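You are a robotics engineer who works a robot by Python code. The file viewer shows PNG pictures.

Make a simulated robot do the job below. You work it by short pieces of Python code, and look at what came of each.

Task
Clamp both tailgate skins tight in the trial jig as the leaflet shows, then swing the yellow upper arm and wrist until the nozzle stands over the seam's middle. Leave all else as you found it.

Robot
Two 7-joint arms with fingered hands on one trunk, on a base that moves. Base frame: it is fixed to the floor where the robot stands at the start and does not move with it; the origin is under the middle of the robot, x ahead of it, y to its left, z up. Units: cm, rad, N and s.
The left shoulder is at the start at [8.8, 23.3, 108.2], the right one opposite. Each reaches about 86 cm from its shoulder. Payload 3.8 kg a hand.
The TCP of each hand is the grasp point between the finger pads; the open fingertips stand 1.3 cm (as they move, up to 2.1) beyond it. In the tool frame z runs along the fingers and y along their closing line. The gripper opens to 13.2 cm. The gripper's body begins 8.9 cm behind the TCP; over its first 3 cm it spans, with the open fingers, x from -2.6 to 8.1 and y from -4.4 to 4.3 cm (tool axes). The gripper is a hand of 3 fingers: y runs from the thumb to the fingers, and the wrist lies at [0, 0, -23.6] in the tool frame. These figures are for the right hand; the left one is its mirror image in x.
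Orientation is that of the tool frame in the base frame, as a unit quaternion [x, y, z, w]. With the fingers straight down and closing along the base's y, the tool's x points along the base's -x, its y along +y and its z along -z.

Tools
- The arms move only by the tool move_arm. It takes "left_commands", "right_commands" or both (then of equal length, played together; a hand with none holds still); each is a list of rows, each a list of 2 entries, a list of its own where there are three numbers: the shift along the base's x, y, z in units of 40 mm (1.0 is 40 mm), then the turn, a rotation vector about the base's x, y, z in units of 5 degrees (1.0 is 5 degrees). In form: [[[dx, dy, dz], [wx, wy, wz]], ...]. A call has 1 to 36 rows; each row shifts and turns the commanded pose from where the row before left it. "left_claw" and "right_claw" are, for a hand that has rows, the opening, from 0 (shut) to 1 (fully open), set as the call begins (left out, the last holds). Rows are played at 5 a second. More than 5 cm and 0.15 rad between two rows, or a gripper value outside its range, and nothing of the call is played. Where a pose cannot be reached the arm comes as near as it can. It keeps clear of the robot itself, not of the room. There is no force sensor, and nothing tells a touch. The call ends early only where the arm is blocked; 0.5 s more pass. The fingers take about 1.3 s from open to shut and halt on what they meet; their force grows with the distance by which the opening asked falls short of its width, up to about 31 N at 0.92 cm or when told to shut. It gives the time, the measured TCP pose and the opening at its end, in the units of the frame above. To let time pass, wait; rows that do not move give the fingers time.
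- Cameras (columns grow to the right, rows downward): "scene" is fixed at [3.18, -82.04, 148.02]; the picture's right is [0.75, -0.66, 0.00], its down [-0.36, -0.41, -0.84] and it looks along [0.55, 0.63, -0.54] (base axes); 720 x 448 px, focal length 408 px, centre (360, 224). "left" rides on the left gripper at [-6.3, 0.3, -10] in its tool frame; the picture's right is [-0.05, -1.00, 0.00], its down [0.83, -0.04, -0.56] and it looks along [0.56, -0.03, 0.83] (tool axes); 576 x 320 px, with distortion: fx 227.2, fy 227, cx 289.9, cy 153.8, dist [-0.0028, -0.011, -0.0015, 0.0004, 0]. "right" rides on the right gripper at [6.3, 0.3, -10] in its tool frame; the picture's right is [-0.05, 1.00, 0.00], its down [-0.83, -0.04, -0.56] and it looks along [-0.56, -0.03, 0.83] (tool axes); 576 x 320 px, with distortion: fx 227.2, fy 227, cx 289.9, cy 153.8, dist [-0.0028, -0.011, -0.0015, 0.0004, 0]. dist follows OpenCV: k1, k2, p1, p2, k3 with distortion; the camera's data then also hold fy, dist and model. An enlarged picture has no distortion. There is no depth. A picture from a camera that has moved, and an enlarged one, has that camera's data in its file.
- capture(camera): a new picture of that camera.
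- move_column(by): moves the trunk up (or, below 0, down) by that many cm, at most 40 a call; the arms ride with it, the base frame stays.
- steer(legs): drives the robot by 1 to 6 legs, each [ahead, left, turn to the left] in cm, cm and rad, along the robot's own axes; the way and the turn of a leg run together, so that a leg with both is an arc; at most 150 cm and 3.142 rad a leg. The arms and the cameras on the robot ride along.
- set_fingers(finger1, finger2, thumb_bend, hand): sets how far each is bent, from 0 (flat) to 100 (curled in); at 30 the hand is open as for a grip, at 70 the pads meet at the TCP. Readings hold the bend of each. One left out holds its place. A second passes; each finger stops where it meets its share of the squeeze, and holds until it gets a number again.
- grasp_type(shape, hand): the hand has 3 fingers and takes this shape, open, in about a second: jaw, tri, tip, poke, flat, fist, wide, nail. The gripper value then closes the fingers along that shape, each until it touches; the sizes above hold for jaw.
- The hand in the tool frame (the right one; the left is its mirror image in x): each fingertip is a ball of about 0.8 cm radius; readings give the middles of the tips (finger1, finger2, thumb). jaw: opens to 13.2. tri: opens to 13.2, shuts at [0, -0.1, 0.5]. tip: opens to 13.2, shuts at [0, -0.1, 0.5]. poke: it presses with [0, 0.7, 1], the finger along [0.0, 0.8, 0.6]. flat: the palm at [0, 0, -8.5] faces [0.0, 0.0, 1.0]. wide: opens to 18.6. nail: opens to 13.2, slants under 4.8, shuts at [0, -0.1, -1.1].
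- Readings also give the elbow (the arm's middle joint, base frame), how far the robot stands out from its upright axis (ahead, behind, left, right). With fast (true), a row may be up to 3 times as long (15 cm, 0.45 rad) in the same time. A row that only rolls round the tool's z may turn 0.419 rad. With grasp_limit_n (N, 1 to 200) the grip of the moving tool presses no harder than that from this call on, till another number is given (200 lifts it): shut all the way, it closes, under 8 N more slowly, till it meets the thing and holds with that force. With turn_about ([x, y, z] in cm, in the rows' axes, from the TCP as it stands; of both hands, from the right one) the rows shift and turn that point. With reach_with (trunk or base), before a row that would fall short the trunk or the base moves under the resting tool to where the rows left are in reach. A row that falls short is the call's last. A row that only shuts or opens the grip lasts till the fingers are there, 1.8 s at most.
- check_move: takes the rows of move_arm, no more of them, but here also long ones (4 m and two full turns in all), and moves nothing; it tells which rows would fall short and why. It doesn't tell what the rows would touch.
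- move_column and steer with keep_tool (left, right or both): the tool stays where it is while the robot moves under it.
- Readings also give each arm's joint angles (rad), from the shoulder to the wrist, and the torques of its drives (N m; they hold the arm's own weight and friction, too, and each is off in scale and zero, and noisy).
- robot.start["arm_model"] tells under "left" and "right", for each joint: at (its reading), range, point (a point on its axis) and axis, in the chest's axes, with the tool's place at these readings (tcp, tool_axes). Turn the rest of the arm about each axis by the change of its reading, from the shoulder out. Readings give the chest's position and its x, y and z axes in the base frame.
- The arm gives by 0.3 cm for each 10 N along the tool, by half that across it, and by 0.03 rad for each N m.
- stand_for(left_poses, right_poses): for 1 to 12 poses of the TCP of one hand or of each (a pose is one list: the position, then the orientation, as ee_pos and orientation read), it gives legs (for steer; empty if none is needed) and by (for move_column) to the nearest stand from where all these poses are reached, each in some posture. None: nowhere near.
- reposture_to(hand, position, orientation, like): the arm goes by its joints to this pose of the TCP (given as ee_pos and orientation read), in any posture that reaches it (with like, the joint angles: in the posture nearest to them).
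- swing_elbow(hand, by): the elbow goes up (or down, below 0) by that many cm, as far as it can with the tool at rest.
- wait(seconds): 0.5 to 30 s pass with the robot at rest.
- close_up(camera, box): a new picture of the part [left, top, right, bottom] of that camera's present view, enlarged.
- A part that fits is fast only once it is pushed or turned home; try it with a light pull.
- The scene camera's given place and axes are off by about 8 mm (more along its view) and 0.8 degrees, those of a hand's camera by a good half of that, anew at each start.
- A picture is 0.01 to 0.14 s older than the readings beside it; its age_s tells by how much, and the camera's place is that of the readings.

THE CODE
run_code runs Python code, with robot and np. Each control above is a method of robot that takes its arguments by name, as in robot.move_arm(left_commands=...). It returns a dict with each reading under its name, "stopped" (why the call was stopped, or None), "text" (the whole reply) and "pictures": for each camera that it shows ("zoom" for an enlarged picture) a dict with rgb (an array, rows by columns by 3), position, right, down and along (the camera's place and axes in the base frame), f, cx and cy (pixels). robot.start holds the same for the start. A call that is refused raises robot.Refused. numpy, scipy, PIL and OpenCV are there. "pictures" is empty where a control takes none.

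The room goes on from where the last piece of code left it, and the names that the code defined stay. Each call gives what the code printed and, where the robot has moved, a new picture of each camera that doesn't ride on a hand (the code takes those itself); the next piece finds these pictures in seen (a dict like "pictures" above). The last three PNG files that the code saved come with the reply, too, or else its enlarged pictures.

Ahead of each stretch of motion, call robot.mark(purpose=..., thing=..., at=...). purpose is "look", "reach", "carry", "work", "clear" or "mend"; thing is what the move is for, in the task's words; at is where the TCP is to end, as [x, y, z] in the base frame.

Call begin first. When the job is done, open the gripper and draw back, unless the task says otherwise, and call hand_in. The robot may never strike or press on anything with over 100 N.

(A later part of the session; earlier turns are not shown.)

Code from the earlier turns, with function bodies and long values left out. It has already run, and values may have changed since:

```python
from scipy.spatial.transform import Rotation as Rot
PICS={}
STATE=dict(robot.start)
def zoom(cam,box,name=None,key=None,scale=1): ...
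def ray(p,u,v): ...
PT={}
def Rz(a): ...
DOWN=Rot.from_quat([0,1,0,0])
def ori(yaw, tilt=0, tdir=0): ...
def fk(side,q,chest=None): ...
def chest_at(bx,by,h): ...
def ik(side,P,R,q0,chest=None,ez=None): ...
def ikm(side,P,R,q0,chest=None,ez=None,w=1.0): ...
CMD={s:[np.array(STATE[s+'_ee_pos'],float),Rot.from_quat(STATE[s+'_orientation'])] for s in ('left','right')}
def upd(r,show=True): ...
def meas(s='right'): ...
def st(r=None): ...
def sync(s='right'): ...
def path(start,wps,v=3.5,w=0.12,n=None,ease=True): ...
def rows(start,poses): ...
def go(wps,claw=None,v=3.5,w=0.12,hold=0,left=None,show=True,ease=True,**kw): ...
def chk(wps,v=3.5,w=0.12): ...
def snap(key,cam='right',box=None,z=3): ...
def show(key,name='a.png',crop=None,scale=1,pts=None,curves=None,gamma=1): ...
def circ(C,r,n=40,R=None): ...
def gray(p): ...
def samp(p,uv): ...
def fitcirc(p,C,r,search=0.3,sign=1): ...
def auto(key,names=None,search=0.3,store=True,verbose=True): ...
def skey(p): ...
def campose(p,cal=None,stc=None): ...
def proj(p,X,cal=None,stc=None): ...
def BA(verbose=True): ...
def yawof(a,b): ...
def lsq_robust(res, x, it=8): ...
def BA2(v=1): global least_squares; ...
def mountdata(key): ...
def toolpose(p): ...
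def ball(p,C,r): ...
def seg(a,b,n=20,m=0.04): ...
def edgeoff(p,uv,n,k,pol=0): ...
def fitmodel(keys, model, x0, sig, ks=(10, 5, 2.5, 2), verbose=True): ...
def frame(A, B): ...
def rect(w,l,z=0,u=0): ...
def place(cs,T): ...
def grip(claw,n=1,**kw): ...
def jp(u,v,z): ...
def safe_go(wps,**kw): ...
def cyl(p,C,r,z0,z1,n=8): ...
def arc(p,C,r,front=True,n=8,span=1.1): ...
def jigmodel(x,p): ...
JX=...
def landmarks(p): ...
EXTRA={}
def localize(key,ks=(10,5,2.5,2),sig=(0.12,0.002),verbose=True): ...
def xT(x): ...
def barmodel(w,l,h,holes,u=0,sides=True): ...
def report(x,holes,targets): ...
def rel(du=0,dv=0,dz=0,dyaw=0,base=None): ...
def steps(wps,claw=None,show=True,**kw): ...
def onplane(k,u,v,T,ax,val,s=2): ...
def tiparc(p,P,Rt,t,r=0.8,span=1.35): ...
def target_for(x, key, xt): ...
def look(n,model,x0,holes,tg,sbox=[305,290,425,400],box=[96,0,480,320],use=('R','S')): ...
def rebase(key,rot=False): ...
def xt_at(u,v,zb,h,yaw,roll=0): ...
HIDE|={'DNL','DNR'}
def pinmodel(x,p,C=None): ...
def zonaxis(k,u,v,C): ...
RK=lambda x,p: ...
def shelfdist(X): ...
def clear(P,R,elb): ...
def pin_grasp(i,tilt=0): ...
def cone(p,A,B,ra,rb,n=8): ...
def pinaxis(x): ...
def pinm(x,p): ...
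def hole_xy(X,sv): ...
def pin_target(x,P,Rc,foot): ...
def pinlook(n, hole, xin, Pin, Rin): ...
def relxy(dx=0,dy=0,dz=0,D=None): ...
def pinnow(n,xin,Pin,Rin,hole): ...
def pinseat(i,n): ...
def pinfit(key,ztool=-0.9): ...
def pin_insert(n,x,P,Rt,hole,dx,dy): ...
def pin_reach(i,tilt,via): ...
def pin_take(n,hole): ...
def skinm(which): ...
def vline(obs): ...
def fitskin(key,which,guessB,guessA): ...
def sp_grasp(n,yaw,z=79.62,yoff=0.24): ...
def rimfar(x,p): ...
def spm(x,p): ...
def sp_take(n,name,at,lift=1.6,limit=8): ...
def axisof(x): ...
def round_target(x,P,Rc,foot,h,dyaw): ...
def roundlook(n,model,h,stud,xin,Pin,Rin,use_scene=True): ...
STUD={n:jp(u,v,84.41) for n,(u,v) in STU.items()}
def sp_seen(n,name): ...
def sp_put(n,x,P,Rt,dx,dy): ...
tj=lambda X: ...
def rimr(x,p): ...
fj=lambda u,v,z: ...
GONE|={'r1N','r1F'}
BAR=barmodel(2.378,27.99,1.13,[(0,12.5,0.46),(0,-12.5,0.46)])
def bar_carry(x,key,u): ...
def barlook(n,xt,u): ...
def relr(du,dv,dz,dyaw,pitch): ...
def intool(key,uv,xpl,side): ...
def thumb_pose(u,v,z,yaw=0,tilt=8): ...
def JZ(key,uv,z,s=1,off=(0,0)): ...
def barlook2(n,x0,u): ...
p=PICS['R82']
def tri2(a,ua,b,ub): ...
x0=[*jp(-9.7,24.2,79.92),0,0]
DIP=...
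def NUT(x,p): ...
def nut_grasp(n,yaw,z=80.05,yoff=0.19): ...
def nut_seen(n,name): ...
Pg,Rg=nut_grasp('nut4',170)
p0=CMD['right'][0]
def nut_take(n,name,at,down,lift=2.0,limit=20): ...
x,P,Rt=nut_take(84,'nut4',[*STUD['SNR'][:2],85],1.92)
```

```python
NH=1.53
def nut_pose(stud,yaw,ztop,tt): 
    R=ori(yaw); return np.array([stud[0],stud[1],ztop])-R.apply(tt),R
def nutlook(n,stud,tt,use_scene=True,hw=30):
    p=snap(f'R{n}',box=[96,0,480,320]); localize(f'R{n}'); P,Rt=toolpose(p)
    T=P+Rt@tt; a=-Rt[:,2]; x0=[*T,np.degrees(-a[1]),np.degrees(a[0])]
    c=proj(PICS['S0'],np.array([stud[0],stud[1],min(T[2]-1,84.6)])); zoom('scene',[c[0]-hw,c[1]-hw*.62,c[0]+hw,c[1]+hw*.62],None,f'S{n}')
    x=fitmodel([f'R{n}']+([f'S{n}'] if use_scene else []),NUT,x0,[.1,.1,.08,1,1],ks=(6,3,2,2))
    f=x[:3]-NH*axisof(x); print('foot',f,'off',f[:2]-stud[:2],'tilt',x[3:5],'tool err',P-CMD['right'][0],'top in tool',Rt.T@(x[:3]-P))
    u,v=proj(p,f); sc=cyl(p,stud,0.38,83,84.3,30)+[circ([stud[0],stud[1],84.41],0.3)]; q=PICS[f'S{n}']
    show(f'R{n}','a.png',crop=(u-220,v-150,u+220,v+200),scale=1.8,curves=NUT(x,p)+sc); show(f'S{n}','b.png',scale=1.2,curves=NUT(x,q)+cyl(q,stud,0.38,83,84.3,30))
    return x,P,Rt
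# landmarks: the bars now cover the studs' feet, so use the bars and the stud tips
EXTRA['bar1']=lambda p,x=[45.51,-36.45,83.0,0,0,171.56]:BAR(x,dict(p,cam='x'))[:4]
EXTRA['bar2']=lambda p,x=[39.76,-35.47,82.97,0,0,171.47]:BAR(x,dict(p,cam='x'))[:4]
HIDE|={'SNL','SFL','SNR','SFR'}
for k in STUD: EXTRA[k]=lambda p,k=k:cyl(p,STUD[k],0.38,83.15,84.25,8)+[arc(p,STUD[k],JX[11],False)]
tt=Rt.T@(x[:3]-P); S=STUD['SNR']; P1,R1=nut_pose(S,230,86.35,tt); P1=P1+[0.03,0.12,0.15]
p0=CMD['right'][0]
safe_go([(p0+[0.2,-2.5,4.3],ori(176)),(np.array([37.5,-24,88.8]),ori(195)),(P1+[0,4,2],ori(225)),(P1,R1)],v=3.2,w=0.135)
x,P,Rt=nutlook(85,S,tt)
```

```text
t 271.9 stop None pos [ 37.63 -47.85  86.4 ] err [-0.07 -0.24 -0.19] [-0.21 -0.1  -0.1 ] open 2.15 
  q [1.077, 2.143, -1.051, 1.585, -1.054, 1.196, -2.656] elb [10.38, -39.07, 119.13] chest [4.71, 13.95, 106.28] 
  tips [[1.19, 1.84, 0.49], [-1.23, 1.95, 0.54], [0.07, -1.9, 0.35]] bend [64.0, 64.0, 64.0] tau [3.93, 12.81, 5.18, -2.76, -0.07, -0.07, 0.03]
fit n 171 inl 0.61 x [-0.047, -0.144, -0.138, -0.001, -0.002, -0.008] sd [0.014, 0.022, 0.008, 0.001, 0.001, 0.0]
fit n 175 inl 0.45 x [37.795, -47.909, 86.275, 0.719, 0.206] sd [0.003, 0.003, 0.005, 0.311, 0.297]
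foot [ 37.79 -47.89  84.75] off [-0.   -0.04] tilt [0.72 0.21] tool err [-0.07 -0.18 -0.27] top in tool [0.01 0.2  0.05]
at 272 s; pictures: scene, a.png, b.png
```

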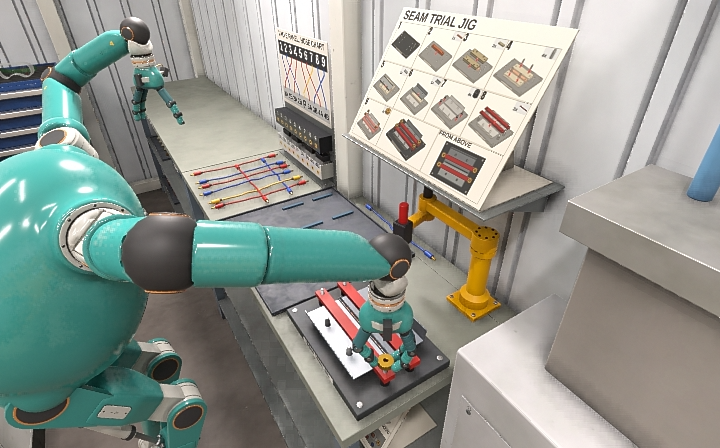

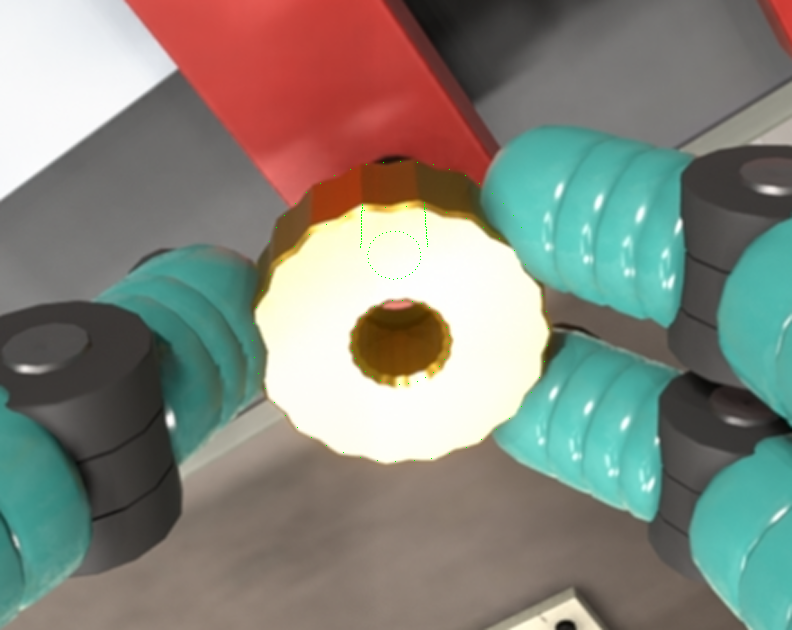

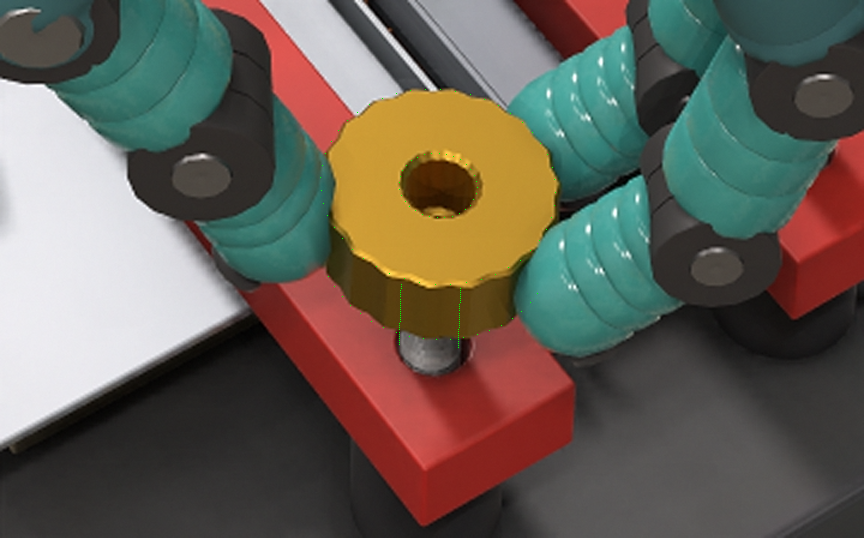

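```python
steps([relxy(0,0.02,-a) for a in (0.25,0.5,0.7)])
x,P,Rt=nutlook(86,S,tt)
```

```text
t 272.8 stop None pos [ 37.54 -47.8   85.77] err [-0.16 -0.21 -0.12] [-0.46 -0.09 -0.1 ] open 2.15 
  q [1.07, 2.138, -1.059, 1.592, -1.058, 1.176, -2.651] elb [10.63, -39.33, 119.14] chest [4.72, 13.96, 106.28] 
  tips [[1.19, 1.84, 0.49], [-1.23, 1.95, 0.54], [0.07, -1.9, 0.35]] bend [64.0, 64.0, 64.0] tau [3.55, 11.9, 4.99, -3.04, 0.0, 0.09, -0.02]
fit n 152 inl 0.61 x [0.136, 0.051, 0.141, -0.001, 0.003, -0.001] sd [0.014, 0.021, 0.008, 0.001, 0.001, 0.001]
fit n 136 inl 0.51 x [37.703, -47.766, 85.808, 0.162, 0.762] sd [0.003, 0.004, 0.005, 0.398, 0.322]
foot [ 37.68 -47.76  84.28] off [-0.11  0.08] tilt [0.16 0.76] tool err [-0.12 -0.02  0.05] top in tool [-0.04  0.2   0.13]
at 273 s; pictures: scene, a.png, b.png
```

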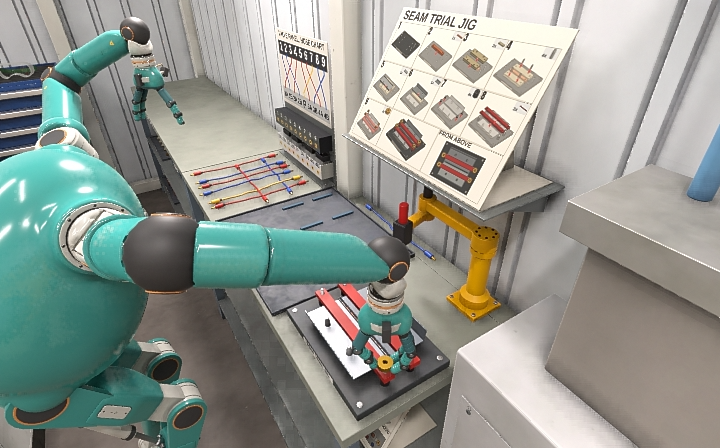

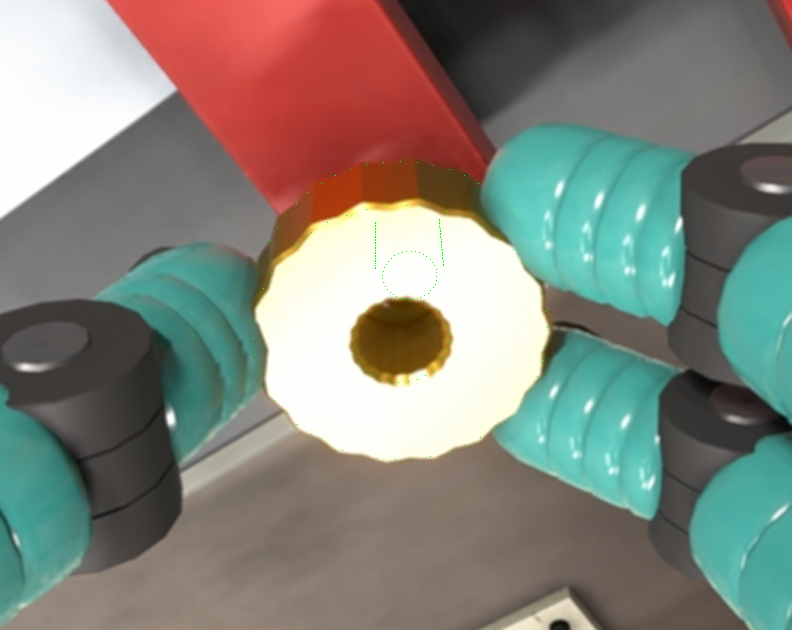

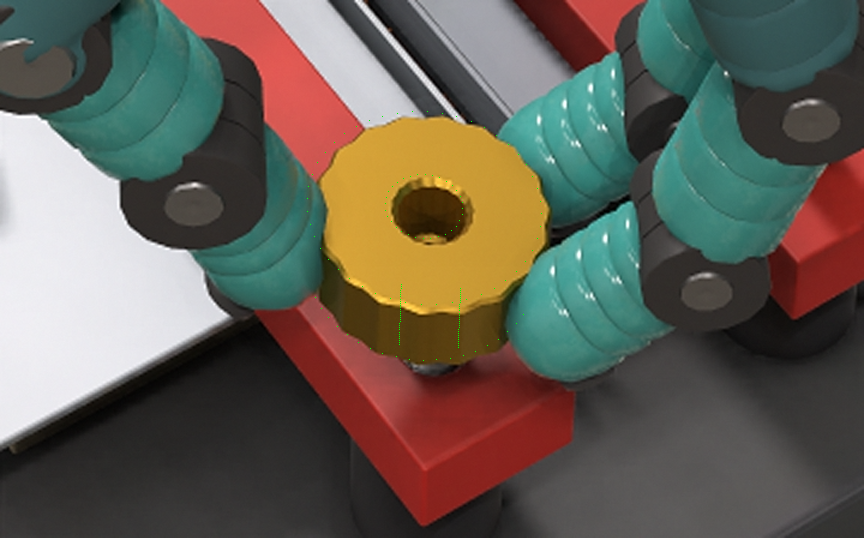

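```python
def nutz(n,stud,z0,hw=30):
    # scene only: the nut is on the stud's axis -> its height, and its sideways offset
    c=proj(PICS['S0'],np.array([stud[0],stud[1],84.6])); q=zoom('scene',[c[0]-hw,c[1]-hw*.62,c[0]+hw,c[1]+hw*.62],None,f'S{n}'); o,_=campose(q); d=np.array(stud)-o; s=np.array([d[1],-d[0],0]); s/=np.linalg.norm(s)
    f=fitcirc(q,np.array([stud[0],stud[1],z0]),0.49,0.45,1); o,d=ray(q,*f['uv']); t=np.linalg.lstsq(np.stack([d,-s,-np.array([0,0,1.])],1),np.array([stud[0],stud[1],0])-o,rcond=None)[0]
    m=lambda y,p:NUT([*(np.array([stud[0],stud[1],y[0]])+y[1]*s),0,0],p)
    y=fitmodel(f'S{n}',m,[t[2],t[1]],[.1,.1],ks=(4,3,2,2),verbose=False); print('nut top z',round(y[0],3),'side',round(y[1],3),'(hole only',np.round(t[[2,1]],3),f['inl'],')'); show(f'S{n}','b.png',scale=1.2,curves=m(y,q)); return y
steps([relxy(0.04,-0.02,-a) for a in (0.15,0.3,0.4)])
y=nutz(87,S,85.45)
```

```text
t 273.7 stop None pos [ 37.71 -47.77  85.37] err [-0.03 -0.16 -0.12] [-0.46 -0.09 -0.1 ] open 2.15 
  q [1.066, 2.131, -1.061, 1.59, -1.061, 1.169, -2.649] elb [10.79, -39.08, 119.25] chest [4.71, 13.96, 106.28] 
  tips [[1.15, 1.85, 0.44], [-1.24, 1.77, 0.52], [0.07, -1.9, 0.35]] bend [64.0, 64.0, 64.0] tau [3.96, 12.09, 5.02, -2.58, 0.04, -0.15, 0.01]
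nut top z 85.377 side 0.067 (hole only [85.32  0.07] 0.6 )
at 274 s; pictures: scene, b.png
```

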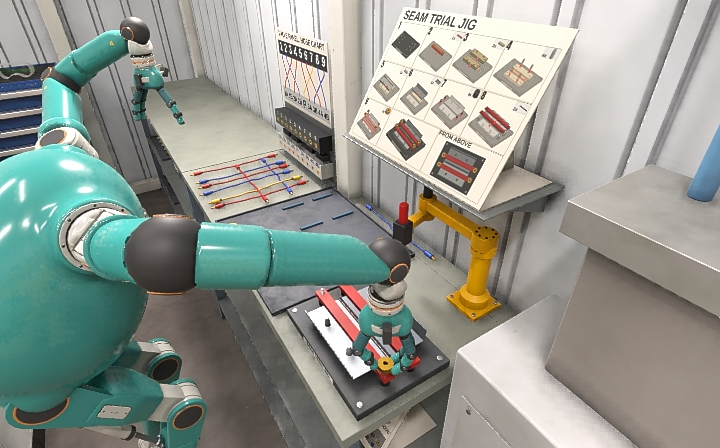

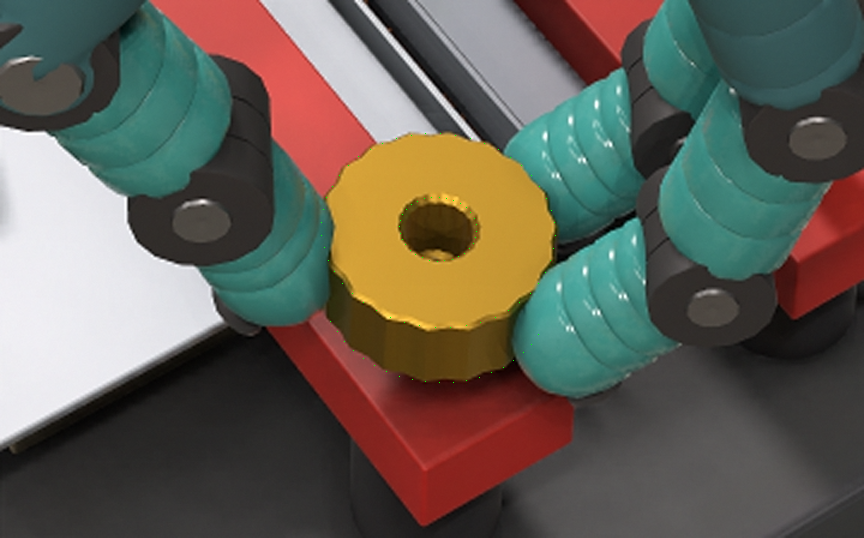

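```python
steps([relxy(0,0.01,-a) for a in (0.15,0.33,0.45)])
y=nutz(88,S,85.0)
```

```text
t 274.6 stop None pos [ 37.69 -47.77  85.11] err [-0.05 -0.17  0.07] [-0.52 -0.24 -0.2 ] open 2.19 
  q [1.063, 2.129, -1.066, 1.593, -1.063, 1.157, -2.649] elb [10.79, -39.08, 119.25] chest [4.68, 13.99, 106.28] 
  tips [[1.15, 1.85, 0.44], [-1.24, 1.77, 0.52], [0.07, -1.9, 0.35]] bend [64.0, 64.0, 63.0] tau [3.15, 11.11, 4.27, -2.04, 0.11, -0.28, 0.0]
nut top z 85.06 side -0.0 (hole only [85.09  0.02] 0.725 )
at 275 s; pictures: scene, b.png
```

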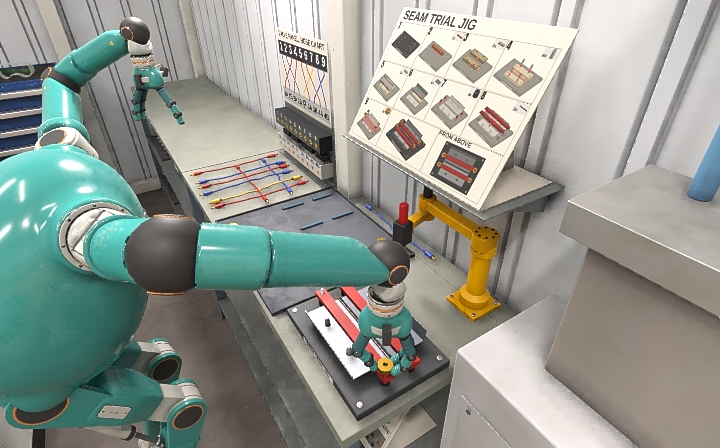

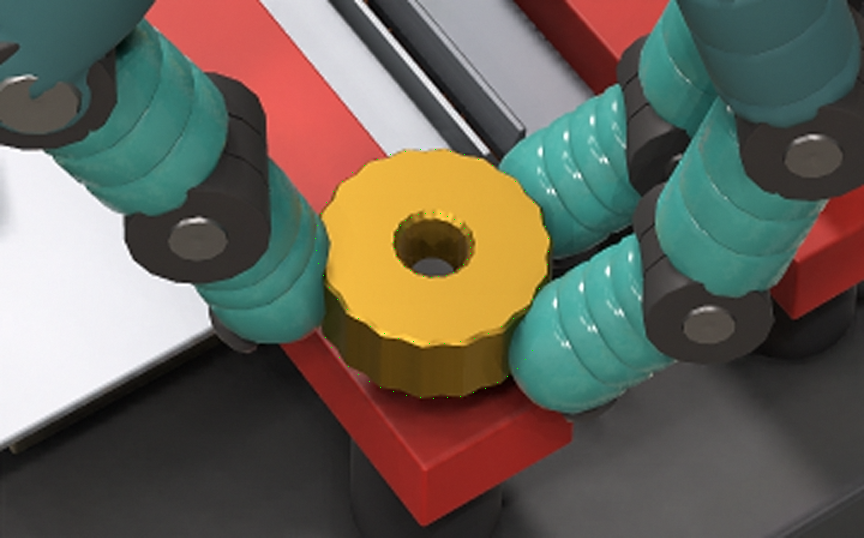

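```python
TT=np.array([0,0.19,0.0])
def twist(deg,dz=0,rate=22,claw=None,dxy=(0,0),show=True,**kw):
    # turn about the nut's axis (deg<0: clockwise from above)
    p,R=CMD['right']; c=p+R.apply(TT); n=max(1,int(np.ceil(abs(deg)/rate+0.9))); sp=np.ones(n)
    if n>=3: sp[0]=sp[-1]=0.55
    t=np.cumsum(sp)/sp.sum(); ws=[]
    for a in t:
        Ra=Rz(deg*a)*R; ws.append((c+np.array([dxy[0],dxy[1],dz])*a-Ra.apply(TT),Ra))
    return steps(ws,claw=claw,show=show,fast=True,**kw)
robot.mark(purpose='work',thing='first brass nut (screw down)',at=[37.8,-47.85,84.6])
r=twist(-160,-0.08)
y=nutz(89,S,84.95); print([l for l in r['text'].split('\n') if 'allow' in l])
```

```text
t 276.7 stop None pos [ 37.95 -47.96  84.99] err [-0.11 -0.18  0.03] [ 0.22  0.29 -0.46] open 2.19 
  q [0.853, 2.122, -0.908, 1.55, -1.002, 1.14, 0.113] elb [11.47, -39.05, 119.83] chest [4.6, 14.11, 106.71] 
  tips [[1.15, 1.85, 0.44], [-1.24, 1.77, 0.52], [0.07, -1.9, 0.35]] bend [64.0, 64.0, 63.0] tau [3.8, 10.72, 4.91, -2.09, 0.42, -0.42, 0.06]
nut top z 85.011 side 0.027 (hole only [85.03  0.02] 0.875 )
["right joints allow a turn about the tool's z of: [3.491, -3.142]"]
at 277 s; pictures: scene, b.png
```

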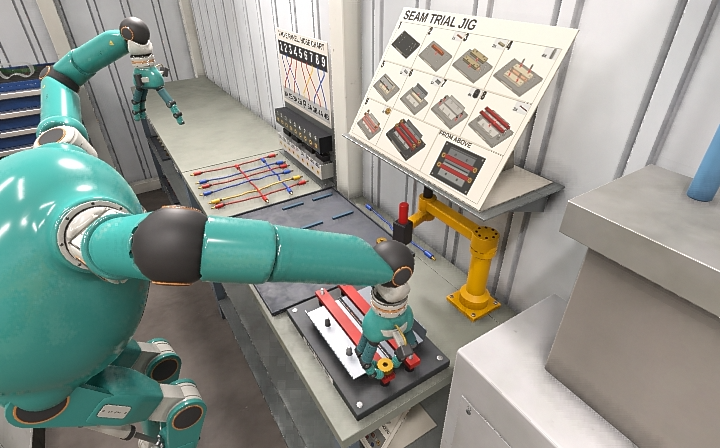

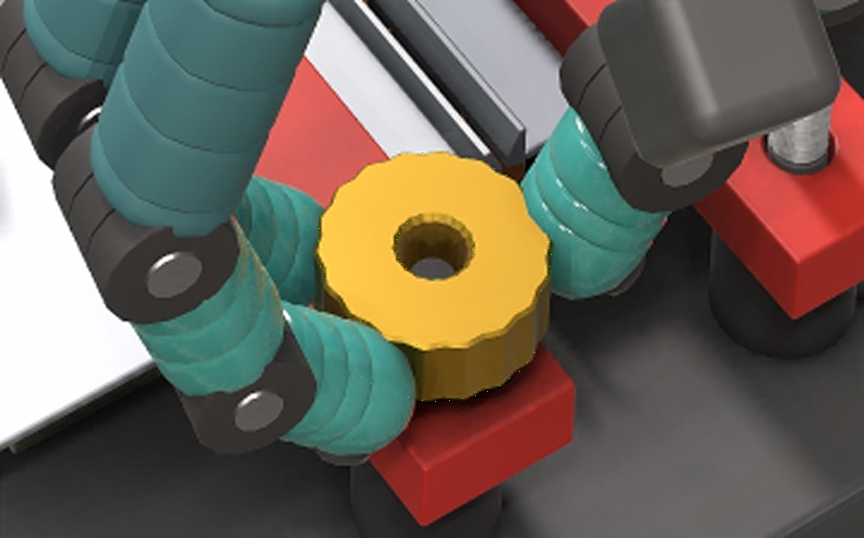

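```python
PITCH=0.125
def twist(deg,dz=0,rate=23.5,claw=None,dxy=(0,0),show=True,pre=0,**kw):
    p,R=CMD['right']; c=p+R.apply(TT); n=max(1,int(np.ceil(abs(deg)/rate+0.9))); sp=np.ones(n)
    if n>=3: sp[0]=sp[-1]=0.55
    t=np.cumsum(sp)/sp.sum(); ws=[(p,R)]*pre
    for a in t:
        Ra=Rz(deg*a)*R; ws.append((c+np.array([dxy[0],dxy[1],dz])*a-Ra.apply(TT),Ra))
    return steps(ws,claw=claw,show=show,fast=True,**kw)
r=twist(-155,-0.06); y=nutz(90,S,84.95)
r=twist(315,0,claw=3.4/13.2,pre=2); y=nutz(91,S,84.95)
p=snap('R91',box=[220,100,360,200],z=4); show('R91','a.png',scale=1.4)
```

```text
t 278.7 stop None pos [ 37.64 -47.85  84.91] err [-0.06 -0.11  0.01] [-0.23 -0.25 -0.38] open 2.24 
  q [0.595, 2.194, -0.768, 1.566, -0.874, 1.035, 2.759] elb [12.81, -37.67, 122.0] chest [4.55, 14.02, 106.75] 
  tips [[1.23, 1.78, 0.38], [-1.24, 1.77, 0.52], [0.07, -1.9, 0.35]] bend [64.0, 64.0, 63.0] tau [3.45, 12.5, 3.54, -2.57, 0.12, -0.42, 0.07]
nut top z 84.951 side 0.004 (hole only [84.98  0.02] 0.775 )
t 283.4 stop None pos [ 37.6  -47.63  84.84] err [-0.14 -0.03 -0.06] [-0.36 -0.04  0.16] open 3.37 
  q [1.04, 2.114, -1.059, 1.588, -1.065, 1.148, -2.649] elb [11.06, -39.48, 119.43] chest [4.58, 13.99, 106.72] 
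  tips [[1.24, 2.41, 0.51], [-1.14, 2.48, 0.5], [0.0, -2.53, 0.43]] bend [60.0, 60.0, 60.0] tau [4.29, 12.05, 4.96, -2.63, -0.01, 0.0, 0.0]
nut top z 84.947 side 0.018 (hole only [84.98  0.02] 0.725 )
at 283 s; pictures: scene, b.png, a.png
```

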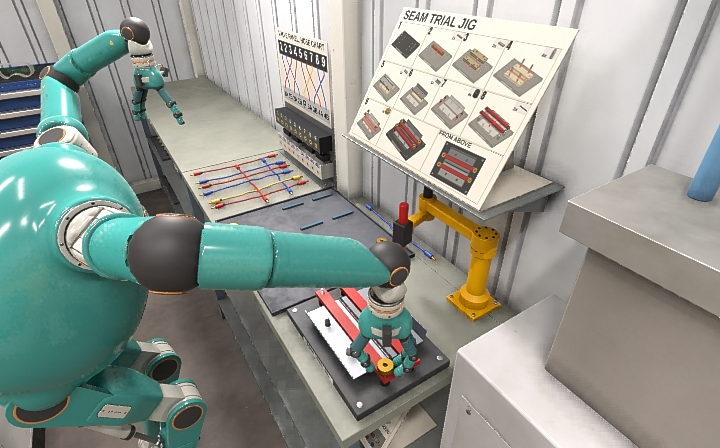

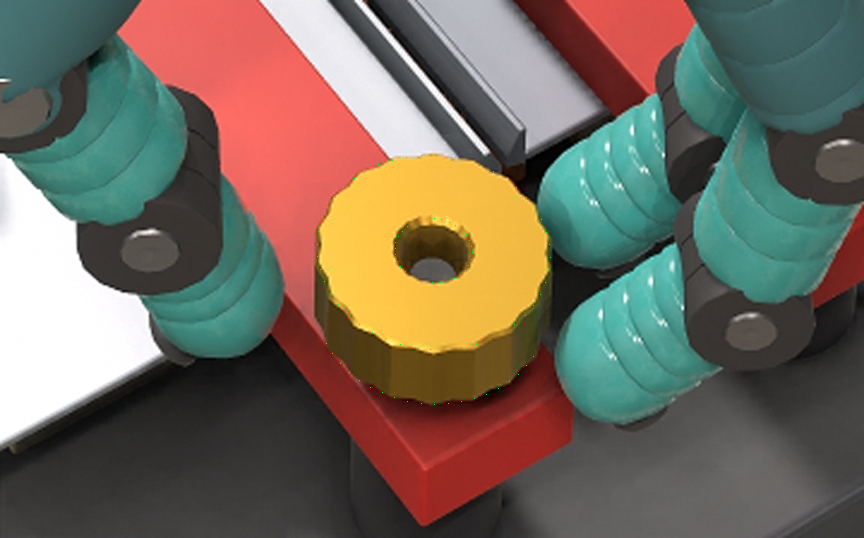

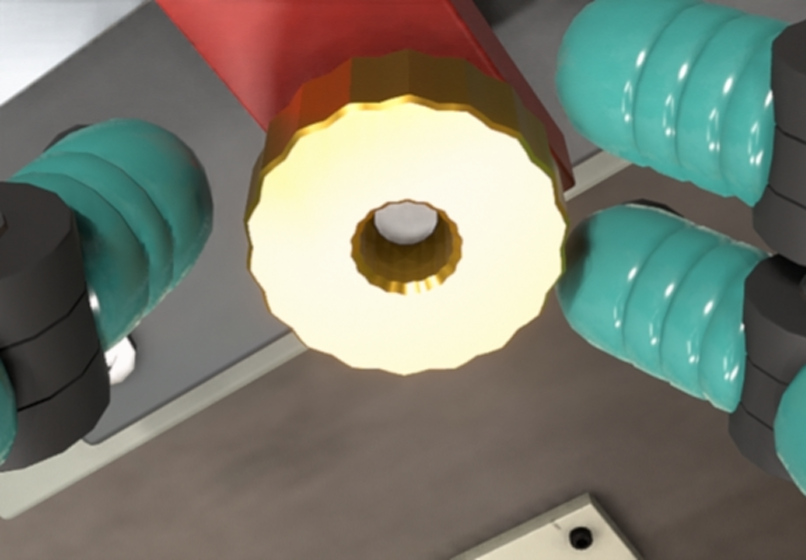

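```python
def nut_in_tool(n,t0=(0,0.19,0.0),pic=True):
    p=PICS[f'R{n}'] if f'R{n}' in PICS else snap(f'R{n}',box=[220,100,360,200],z=4); P,Rt=toolpose(p)
    T0=P+Rt@np.array(t0); f=fitcirc(p,T0,0.49,0.5,1); o,d=ray(p,*f['uv']); T=o+d*(T0[2]-o[2])/d[2]
    x=fitmodel(f'R{n}',NUT,[*T,0,0],[.2,.2,.2,.3,.3],ks=(8,4,2,2),verbose=False)
    if pic: show(f'R{n}','a.png',scale=1.4,curves=NUT(x,p))
    t=Rt.T@(x[:3]-P); print('top in tool',t,'tool err',P-CMD['right'][0]); return t
t=nut_in_tool(91); p0,R0_=CMD['right']; print(p0+R0_.apply(TT),S,R0_.apply(t-TT))
```

```text
top in tool [-0.11  0.18 -0.17] tool err [-0.28 -0.03 -0.06]
[ 37.89 -47.72  84.9 ] [ 37.79 -47.85  84.41] [-0.08 -0.08  0.17]
at 283 s; pictures: a.png
```

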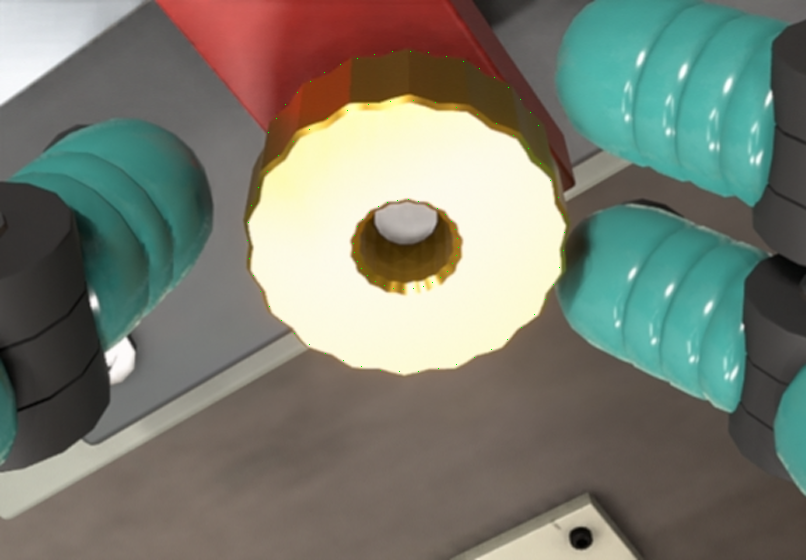

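```python
def stroke(deg=315,fix=(0,0,0),limit=20,show=False):
    p,R=CMD['right']; c=p+R.apply(TT)+np.array(fix); n=max(1,int(np.ceil(abs(deg)/23.5+0.9))); sp=np.ones(n)
    if n>=3: sp[0]=sp[-1]=0.55
    t=np.cumsum(sp)/sp.sum(); p1=p+np.array(fix)
    ws=([(p1,R)] if np.any(fix) else [])+[(p1,R)]*3
    for a in t:
        Ra=Rz(-deg*a)*R; ws.append((c+np.array([0,0,-PITCH*deg/360])*a-Ra.apply(TT),Ra))
    return steps(ws,claw=0,show=show,fast=True,grasp_limit_n=limit)
def rewind(deg=315,dz=0,dxy=(0,0)): return twist(deg,dz,claw=3.4/13.2,pre=1,dxy=dxy,show=False)
z=84.95
for i in range(3):
    if i: rewind()
    r=stroke(fix=(-0.06,-0.07,0.17) if i==0 else (0,0,0),show=True); z=nutz(92+i,S,z-0.11)[0]
p=snap('R94',box=[220,100,360,200],z=4); t=nut_in_tool(94)
```

```text
t 287.5 stop None pos [ 37.44 -47.88  84.78] err [-0.2  -0.07 -0.18] [ 0.    0.   -0.38] open 2.27 
  q [0.579, 2.196, -0.759, 1.56, -0.862, 1.037, 2.749] elb [12.91, -37.55, 122.13] chest [4.6, 14.01, 106.67] 
  tips [[1.22, 1.82, 0.49], [-1.18, 1.93, 0.44], [-0.01, -1.84, 0.4]] bend [64.0, 64.0, 64.0] tau [4.96, 15.76, 5.18, -4.79, -0.14, -0.74, 0.06]
nut top z 84.838 side 0.002 (hole only [84.87  0.02] 0.875 )
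t 296.6 stop None pos [ 37.49 -47.89  84.76] err [-0.15 -0.08 -0.09] [-0.15 -0.33 -0.22] open 2.08 
  q [0.602, 2.194, -0.778, 1.569, -0.873, 1.03, 2.754] elb [12.95, -37.72, 121.95] chest [4.61, 14.01, 106.64] 
  tips [[1.18, 1.82, 0.45], [-1.14, 1.91, 0.5], [0.02, -1.87, 0.38]] bend [64.0, 64.0, 64.0] tau [4.29, 14.67, 4.06, -3.86, -0.1, -0.43, 0.05]
nut top z 84.725 side 0.006 (hole only [84.66  0.01] 0.45 )
t 305.3 stop None pos [ 37.51 -47.92  84.6 ] err [-0.13 -0.11 -0.14] [ 0.25 -0.23 -0.22] open 2.07 
  q [0.611, 2.182, -0.782, 1.56, -0.876, 1.038, 2.752] elb [12.84, -38.15, 121.51] chest [4.74, 14.08, 106.74] 
  tips [[1.19, 1.76, 0.51], [-1.14, 1.89, 0.48], [0.03, -1.91, 0.44]] bend [64.0, 64.0, 64.0] tau [4.61, 14.92, 3.42, -4.16, -0.42, -0.3, 0.11]
nut top z 84.625 side 0.003 (hole only [84.56 -0.01] 0.45 )
top in tool [-0.08  0.13 -0.02] tool err [ 0.04 -0.03 -0.27]
at 305 s; pictures: scene, b.png, a.png
```

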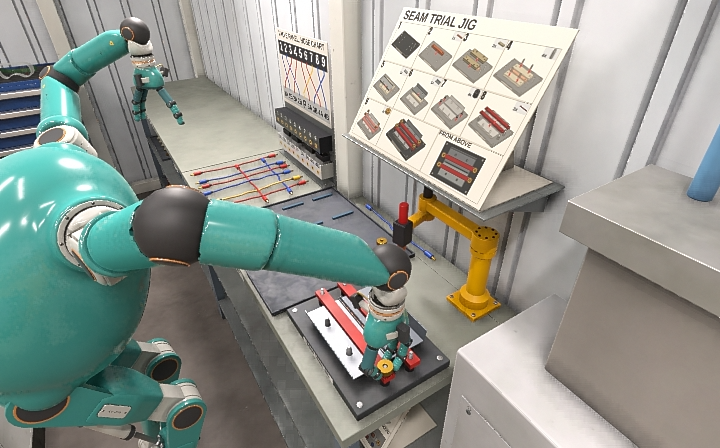

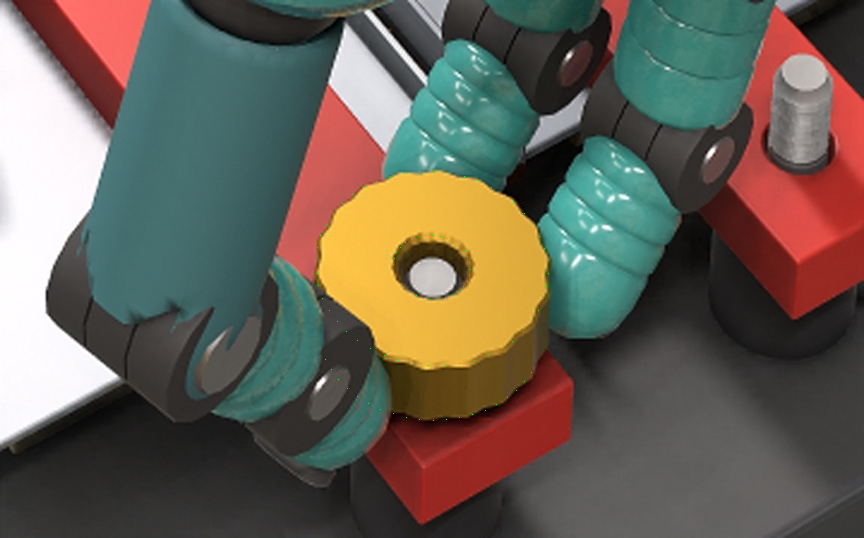

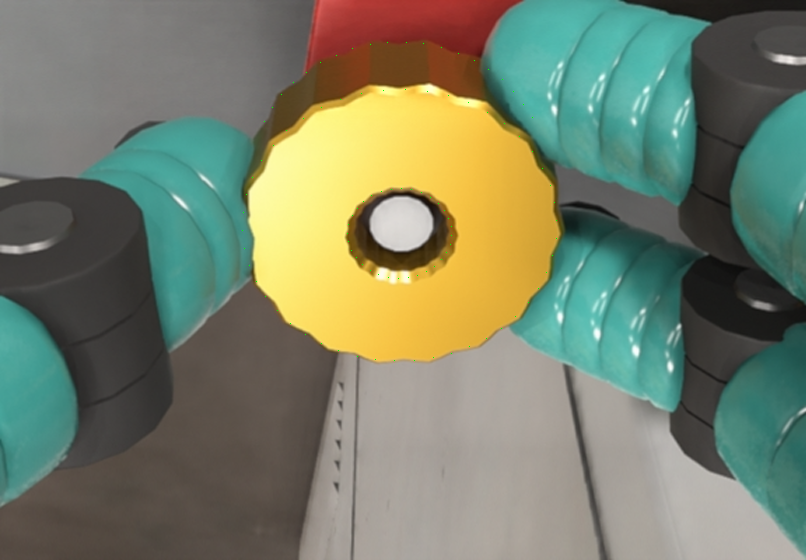

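```python
rewind()
r=stroke(200,show=True); z=nutz(95,S,84.56)[0]
if abs(STATE['right_joint torques'][6])<0.2:
    r=twist(-115,-0.04); z=nutz(96,S,84.52)[0]
p=snap('R96',box=[220,100,360,200],z=4); t=nut_in_tool(96)
```

```text
t 313.5 stop None pos [ 38.63 -47.79  84.55] err [ 0.71  0.16 -0.12] [ 0.12 -0.44  0.49] open 1.48 
  q [0.806, 2.114, -0.869, 1.548, -0.997, 1.117, 0.799] elb [12.28, -39.36, 119.82] chest [4.84, 13.9, 106.72] 
  tips [[1.25, 2.17, 0.64], [-1.22, 0.09, 0.02], [-0.01, -1.3, 0.2]] bend [61.0, 74.0, 66.0] tau [-1.12, 16.76, -1.26, -3.73, -1.58, 3.02, 0.54]
nut top z 84.538 side 0.02 (hole only [84.49  0.03] 0.5 )
top in tool [-0.17  0.28  0.1 ] tool err [ 0.8   0.26 -0.14]
at 314 s; pictures: scene, b.png, a.png
```

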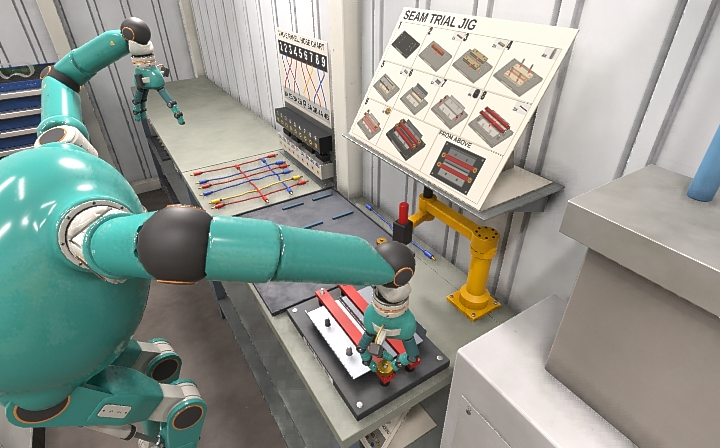

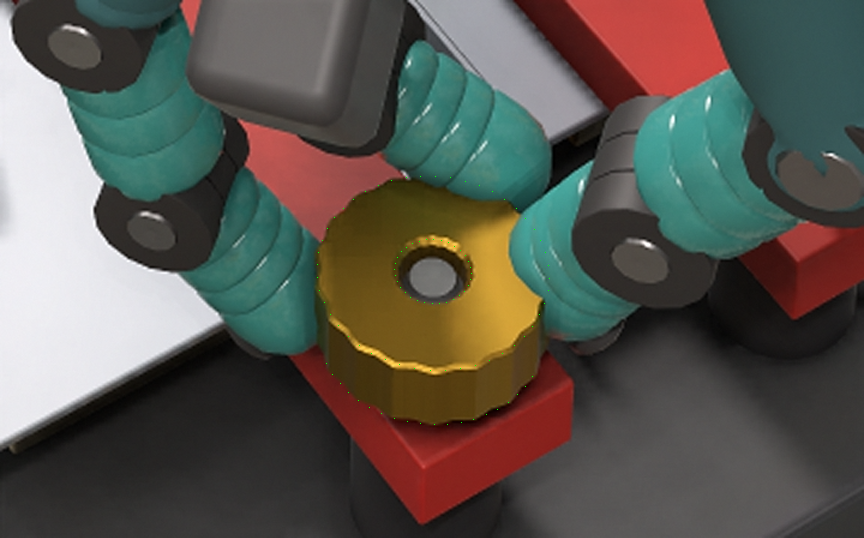

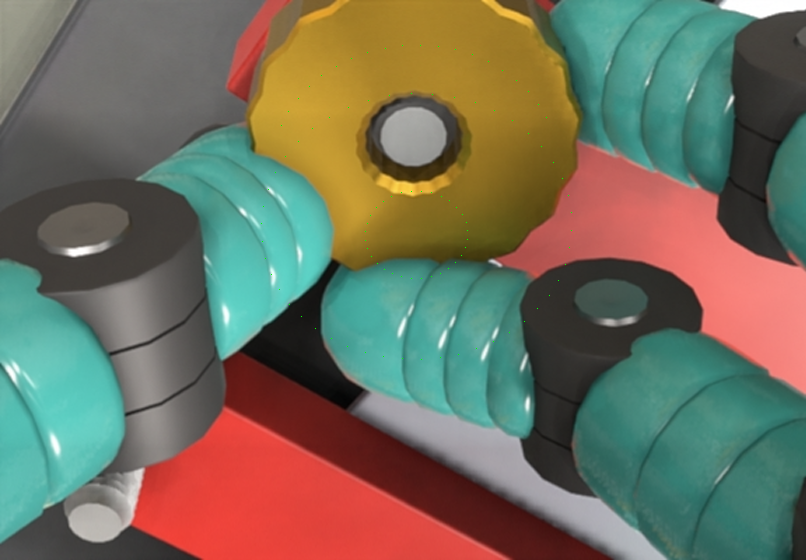

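```python
def phase(key,C,N=18,dbg=False):
    p=PICS[key]; th=np.radians(np.arange(0,360,1.0)); rr=np.arange(1.36,1.63,0.005); o,R=campose(p); px=((np.array(C)-o)@R)[2]/p['f']
    X=np.array(C)[None,None]+rr[None,:,None]*np.stack([np.cos(th),np.sin(th),0*th],1)[:,None]
    I=samp(p,proj(p,X.reshape(-1,3)).reshape(len(th),len(rr),2)); k=max(2,int(round(0.9*px/0.005))); G=np.linalg.norm(I[:,2*k:]-I[:,:-2*k],axis=-1); r=rr[k:-k][G.argmax(1)]; w=np.minimum(G.max(1),40)
    from scipy.ndimage import median_filter,uniform_filter1d
    d=r-uniform_filter1d(median_filter(r,7,mode='wrap'),20,mode='wrap'); d=np.clip(d,-0.05,0.05); c=(w*d*np.exp(1j*N*th)).sum()/w.sum()
    return round(float(np.degrees(np.angle(c))/N%(360/N)),1),round(float(2*abs(c)),3)
for n,z in [(88,85.06),(89,85.01),(90,84.95),(91,84.95),(92,84.84),(93,84.73),(94,84.62),(95,84.54)]: print(n,phase(f'S{n}',[S[0],S[1],z]))
robot.mark(purpose='mend',thing='first brass nut (grip anew)',at=[37.8,-47.85,84.8])
grip(3.6/13.2,n=2); steps([relxy(0,0,0.17)])
z=nutz(97,S,84.54)[0]; print(phase('S97',[S[0],S[1],z])); t=nut_in_tool(97,(0,0.19,0.2))
```

```text
88 (0.9, 0.026)
89 (1.6, 0.025)
90 (6.2, 0.023)
91 (6.5, 0.021)
92 (11.9, 0.023)
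93 (17.5, 0.018)
94 (3.4, 0.023)
95 (7.8, 0.019)
t 315.2 stop None pos [ 37.79 -48.03  84.63] err [-0.13 -0.08 -0.04] [ 0.3  0.2 -0.2] open 4.17 
  q [0.806, 2.126, -0.888, 1.548, -0.979, 1.115, 0.792] elb [11.88, -38.89, 119.93] chest [4.54, 14.08, 106.84] 
  tips [[1.28, 2.61, 0.39], [-1.2, 3.59, 0.63], [-0.01, -2.73, 0.4]] bend [59.0, 53.0, 59.0] tau [4.02, 12.63, 3.81, -3.04, -0.15, -0.3, -0.01]
t 315.9 stop None pos [ 37.84 -48.04  84.63] err [-0.08 -0.09 -0.21] [ 0.19  0.17 -0.09] open 3.57 
  q [0.806, 2.128, -0.888, 1.552, -0.981, 1.112, 0.794] elb [11.88, -38.89, 119.93] chest [4.58, 14.05, 106.84] 
  tips [[1.28, 2.61, 0.39], [-1.09, 2.26, 0.5], [-0.01, -2.73, 0.4]] bend [59.0, 61.0, 59.0] tau [3.76, 14.04, 4.47, -2.65, -0.08, -0.05, 0.05]
nut top z 84.562 side 0.007 (hole only [84.59  0.02] 0.7 )
(3.6, 0.023)
top in tool [-0.01  0.19  0.04] tool err [-0.1  -0.13 -0.13]
at 316 s; pictures: scene, b.png, a.png
```

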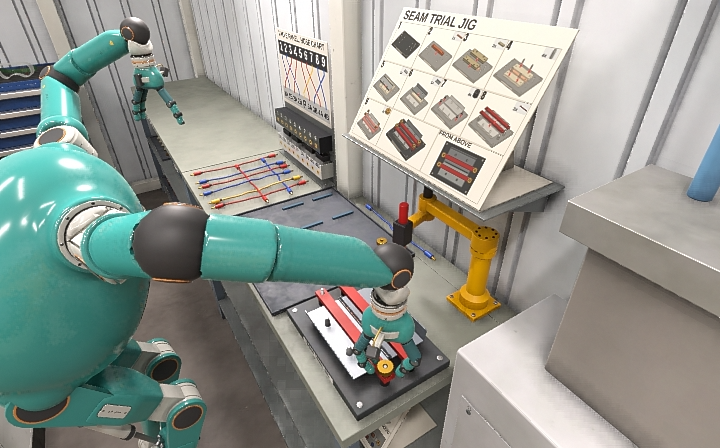

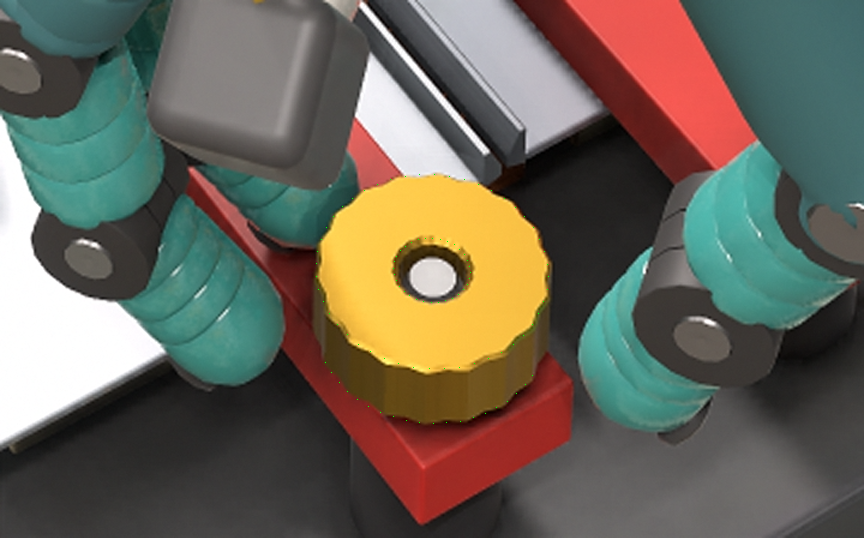

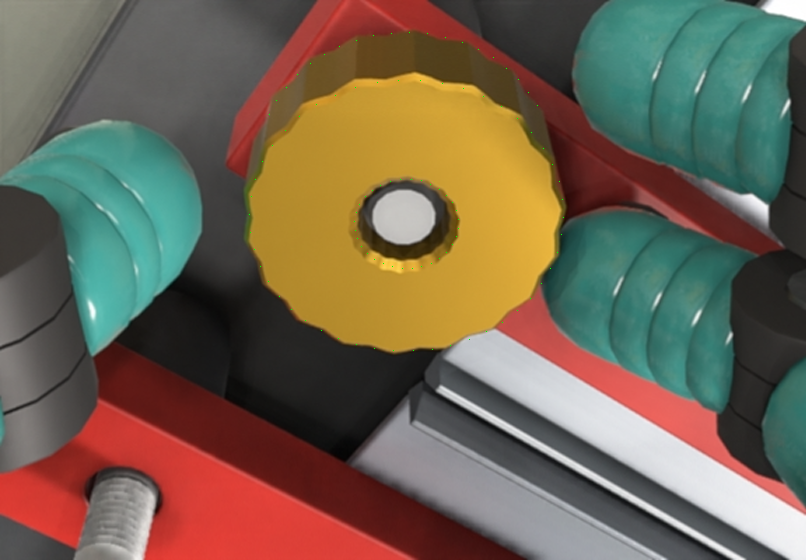

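```python
def nstate(n,S,z0):
    z=nutz(n,S,z0)[0]; ph=phase(f'S{n}',[S[0],S[1],z]); p=snap(f'R{n}',box=[220,100,360,200],z=4); t=nut_in_tool(n,(0,0.19,0.2))
    P,Rt=toolpose(p); ph2=phase(f'R{n}',P+Rt@t); yw=(Rot.from_matrix(Rt)*DOWN.inv()).as_euler('ZYX',degrees=True)[0]
    print('phase scene',ph,'hand cam',ph2,'hand yaw',round(yw,1),'mod20',round(yw%20,1),'tau7',STATE['right_joint torques'][6],'tips',STATE['right_fingertips']); return z
robot.mark(purpose='work',thing='first brass nut (screw tight)',at=[37.8,-47.85,84.75])
r=stroke(50,fix=(0,0,0.13),show=True); z=nstate(98,S,84.54)
```

```text
t 318.1 stop None pos [ 37.61 -48.14  84.74] err [-0.15 -0.17 -0.22] [-0.04 -0.23  0.3 ] open 2.24 
  q [0.75, 2.15, -0.86, 1.559, -0.948, 1.086, 1.644] elb [12.19, -38.48, 120.37] chest [4.66, 13.98, 106.68] 
  tips [[1.22, 1.81, 0.5], [-1.19, 1.79, 0.45], [0.01, -1.85, 0.23]] bend [64.0, 64.0, 63.0] tau [4.95, 13.83, 4.7, -3.62, 0.25, -0.24, 0.33]
nut top z 84.532 side 0.048 (hole only [84.49  0.02] 0.65 )
top in tool [0.02 0.15 0.12] tool err [-0.04  0.01 -0.29]
phase scene (3.9, 0.011) hand cam (4.4, 0.017) hand yaw -19.7 mod20 0.3 tau7 0.33 tips [[1.22, 1.81, 0.5], [-1.19, 1.79, 0.45], [0.01, -1.85, 0.23]]
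at 318 s; pictures: scene, b.png, a.png
```

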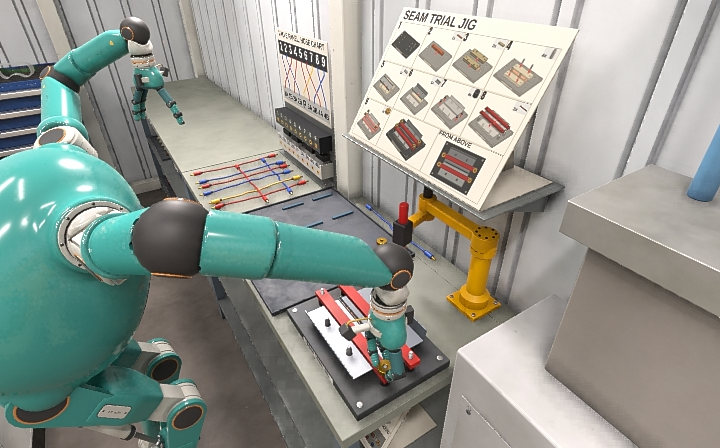

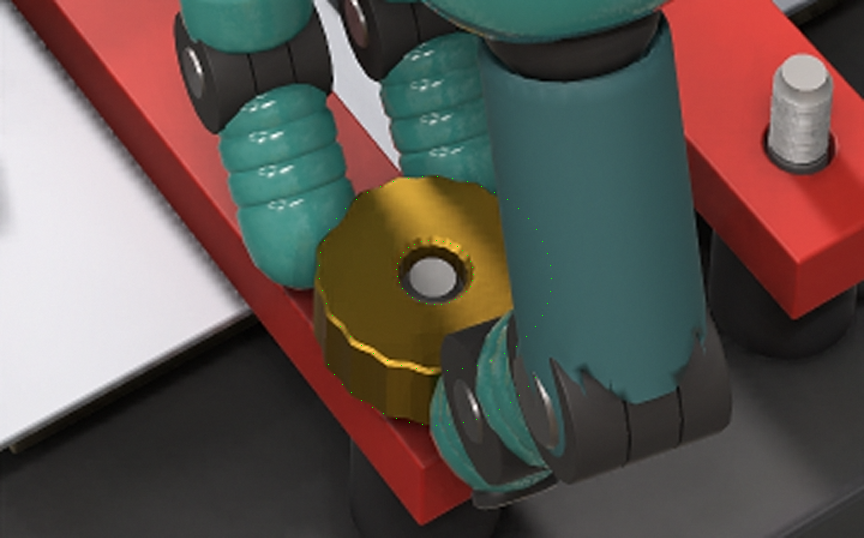

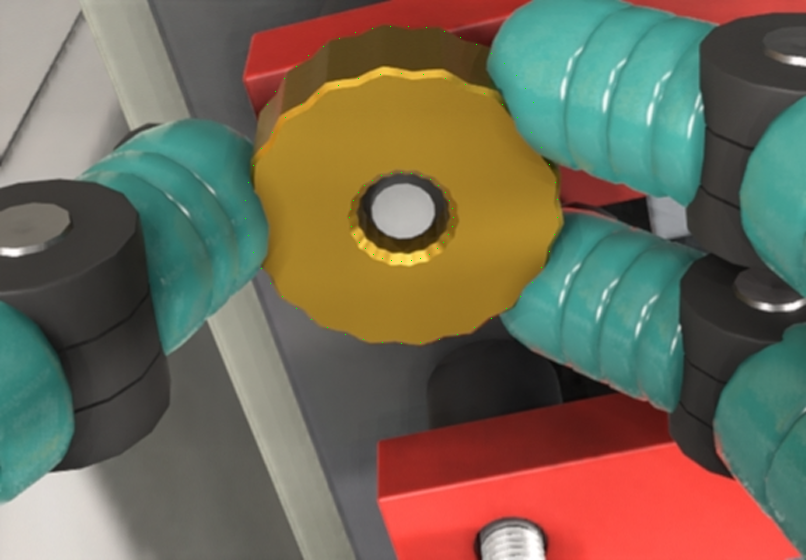

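```python
r=twist(-13,0,rate=7,claw=0,pre=2,grasp_limit_n=200); z=nstate(99,S,84.53)
```

```text
t 319.5 stop None pos [ 37.43 -47.96  84.67] err [-0.29 -0.01 -0.29] [ 0.41 -0.24  0.37] open 2.22 
  q [0.719, 2.162, -0.848, 1.562, -0.922, 1.072, 1.852] elb [12.07, -38.26, 120.7] chest [4.63, 14.01, 106.68] 
  tips [[1.25, 1.59, 0.41], [-1.24, 1.89, 0.5], [-0.05, -1.73, 0.32]] bend [65.0, 63.0, 63.0] tau [5.43, 15.67, 5.82, -5.44, -0.1, -1.26, 0.4]
nut top z 83.995 side -0.358 (hole only [83.98 -0.38] 0.175 )
top in tool [-0.2   0.15  0.14] tool err [-0.12  0.07 -0.38]
phase scene (4.3, 0.009) hand cam (1.1, 0.022) hand yaw -32.5 mod20 7.5 tau7 0.4 tips [[1.25, 1.59, 0.41], [-1.24, 1.89, 0.5], [-0.05, -1.73, 0.32]]
at 320 s; pictures: scene, b.png, a.png
```

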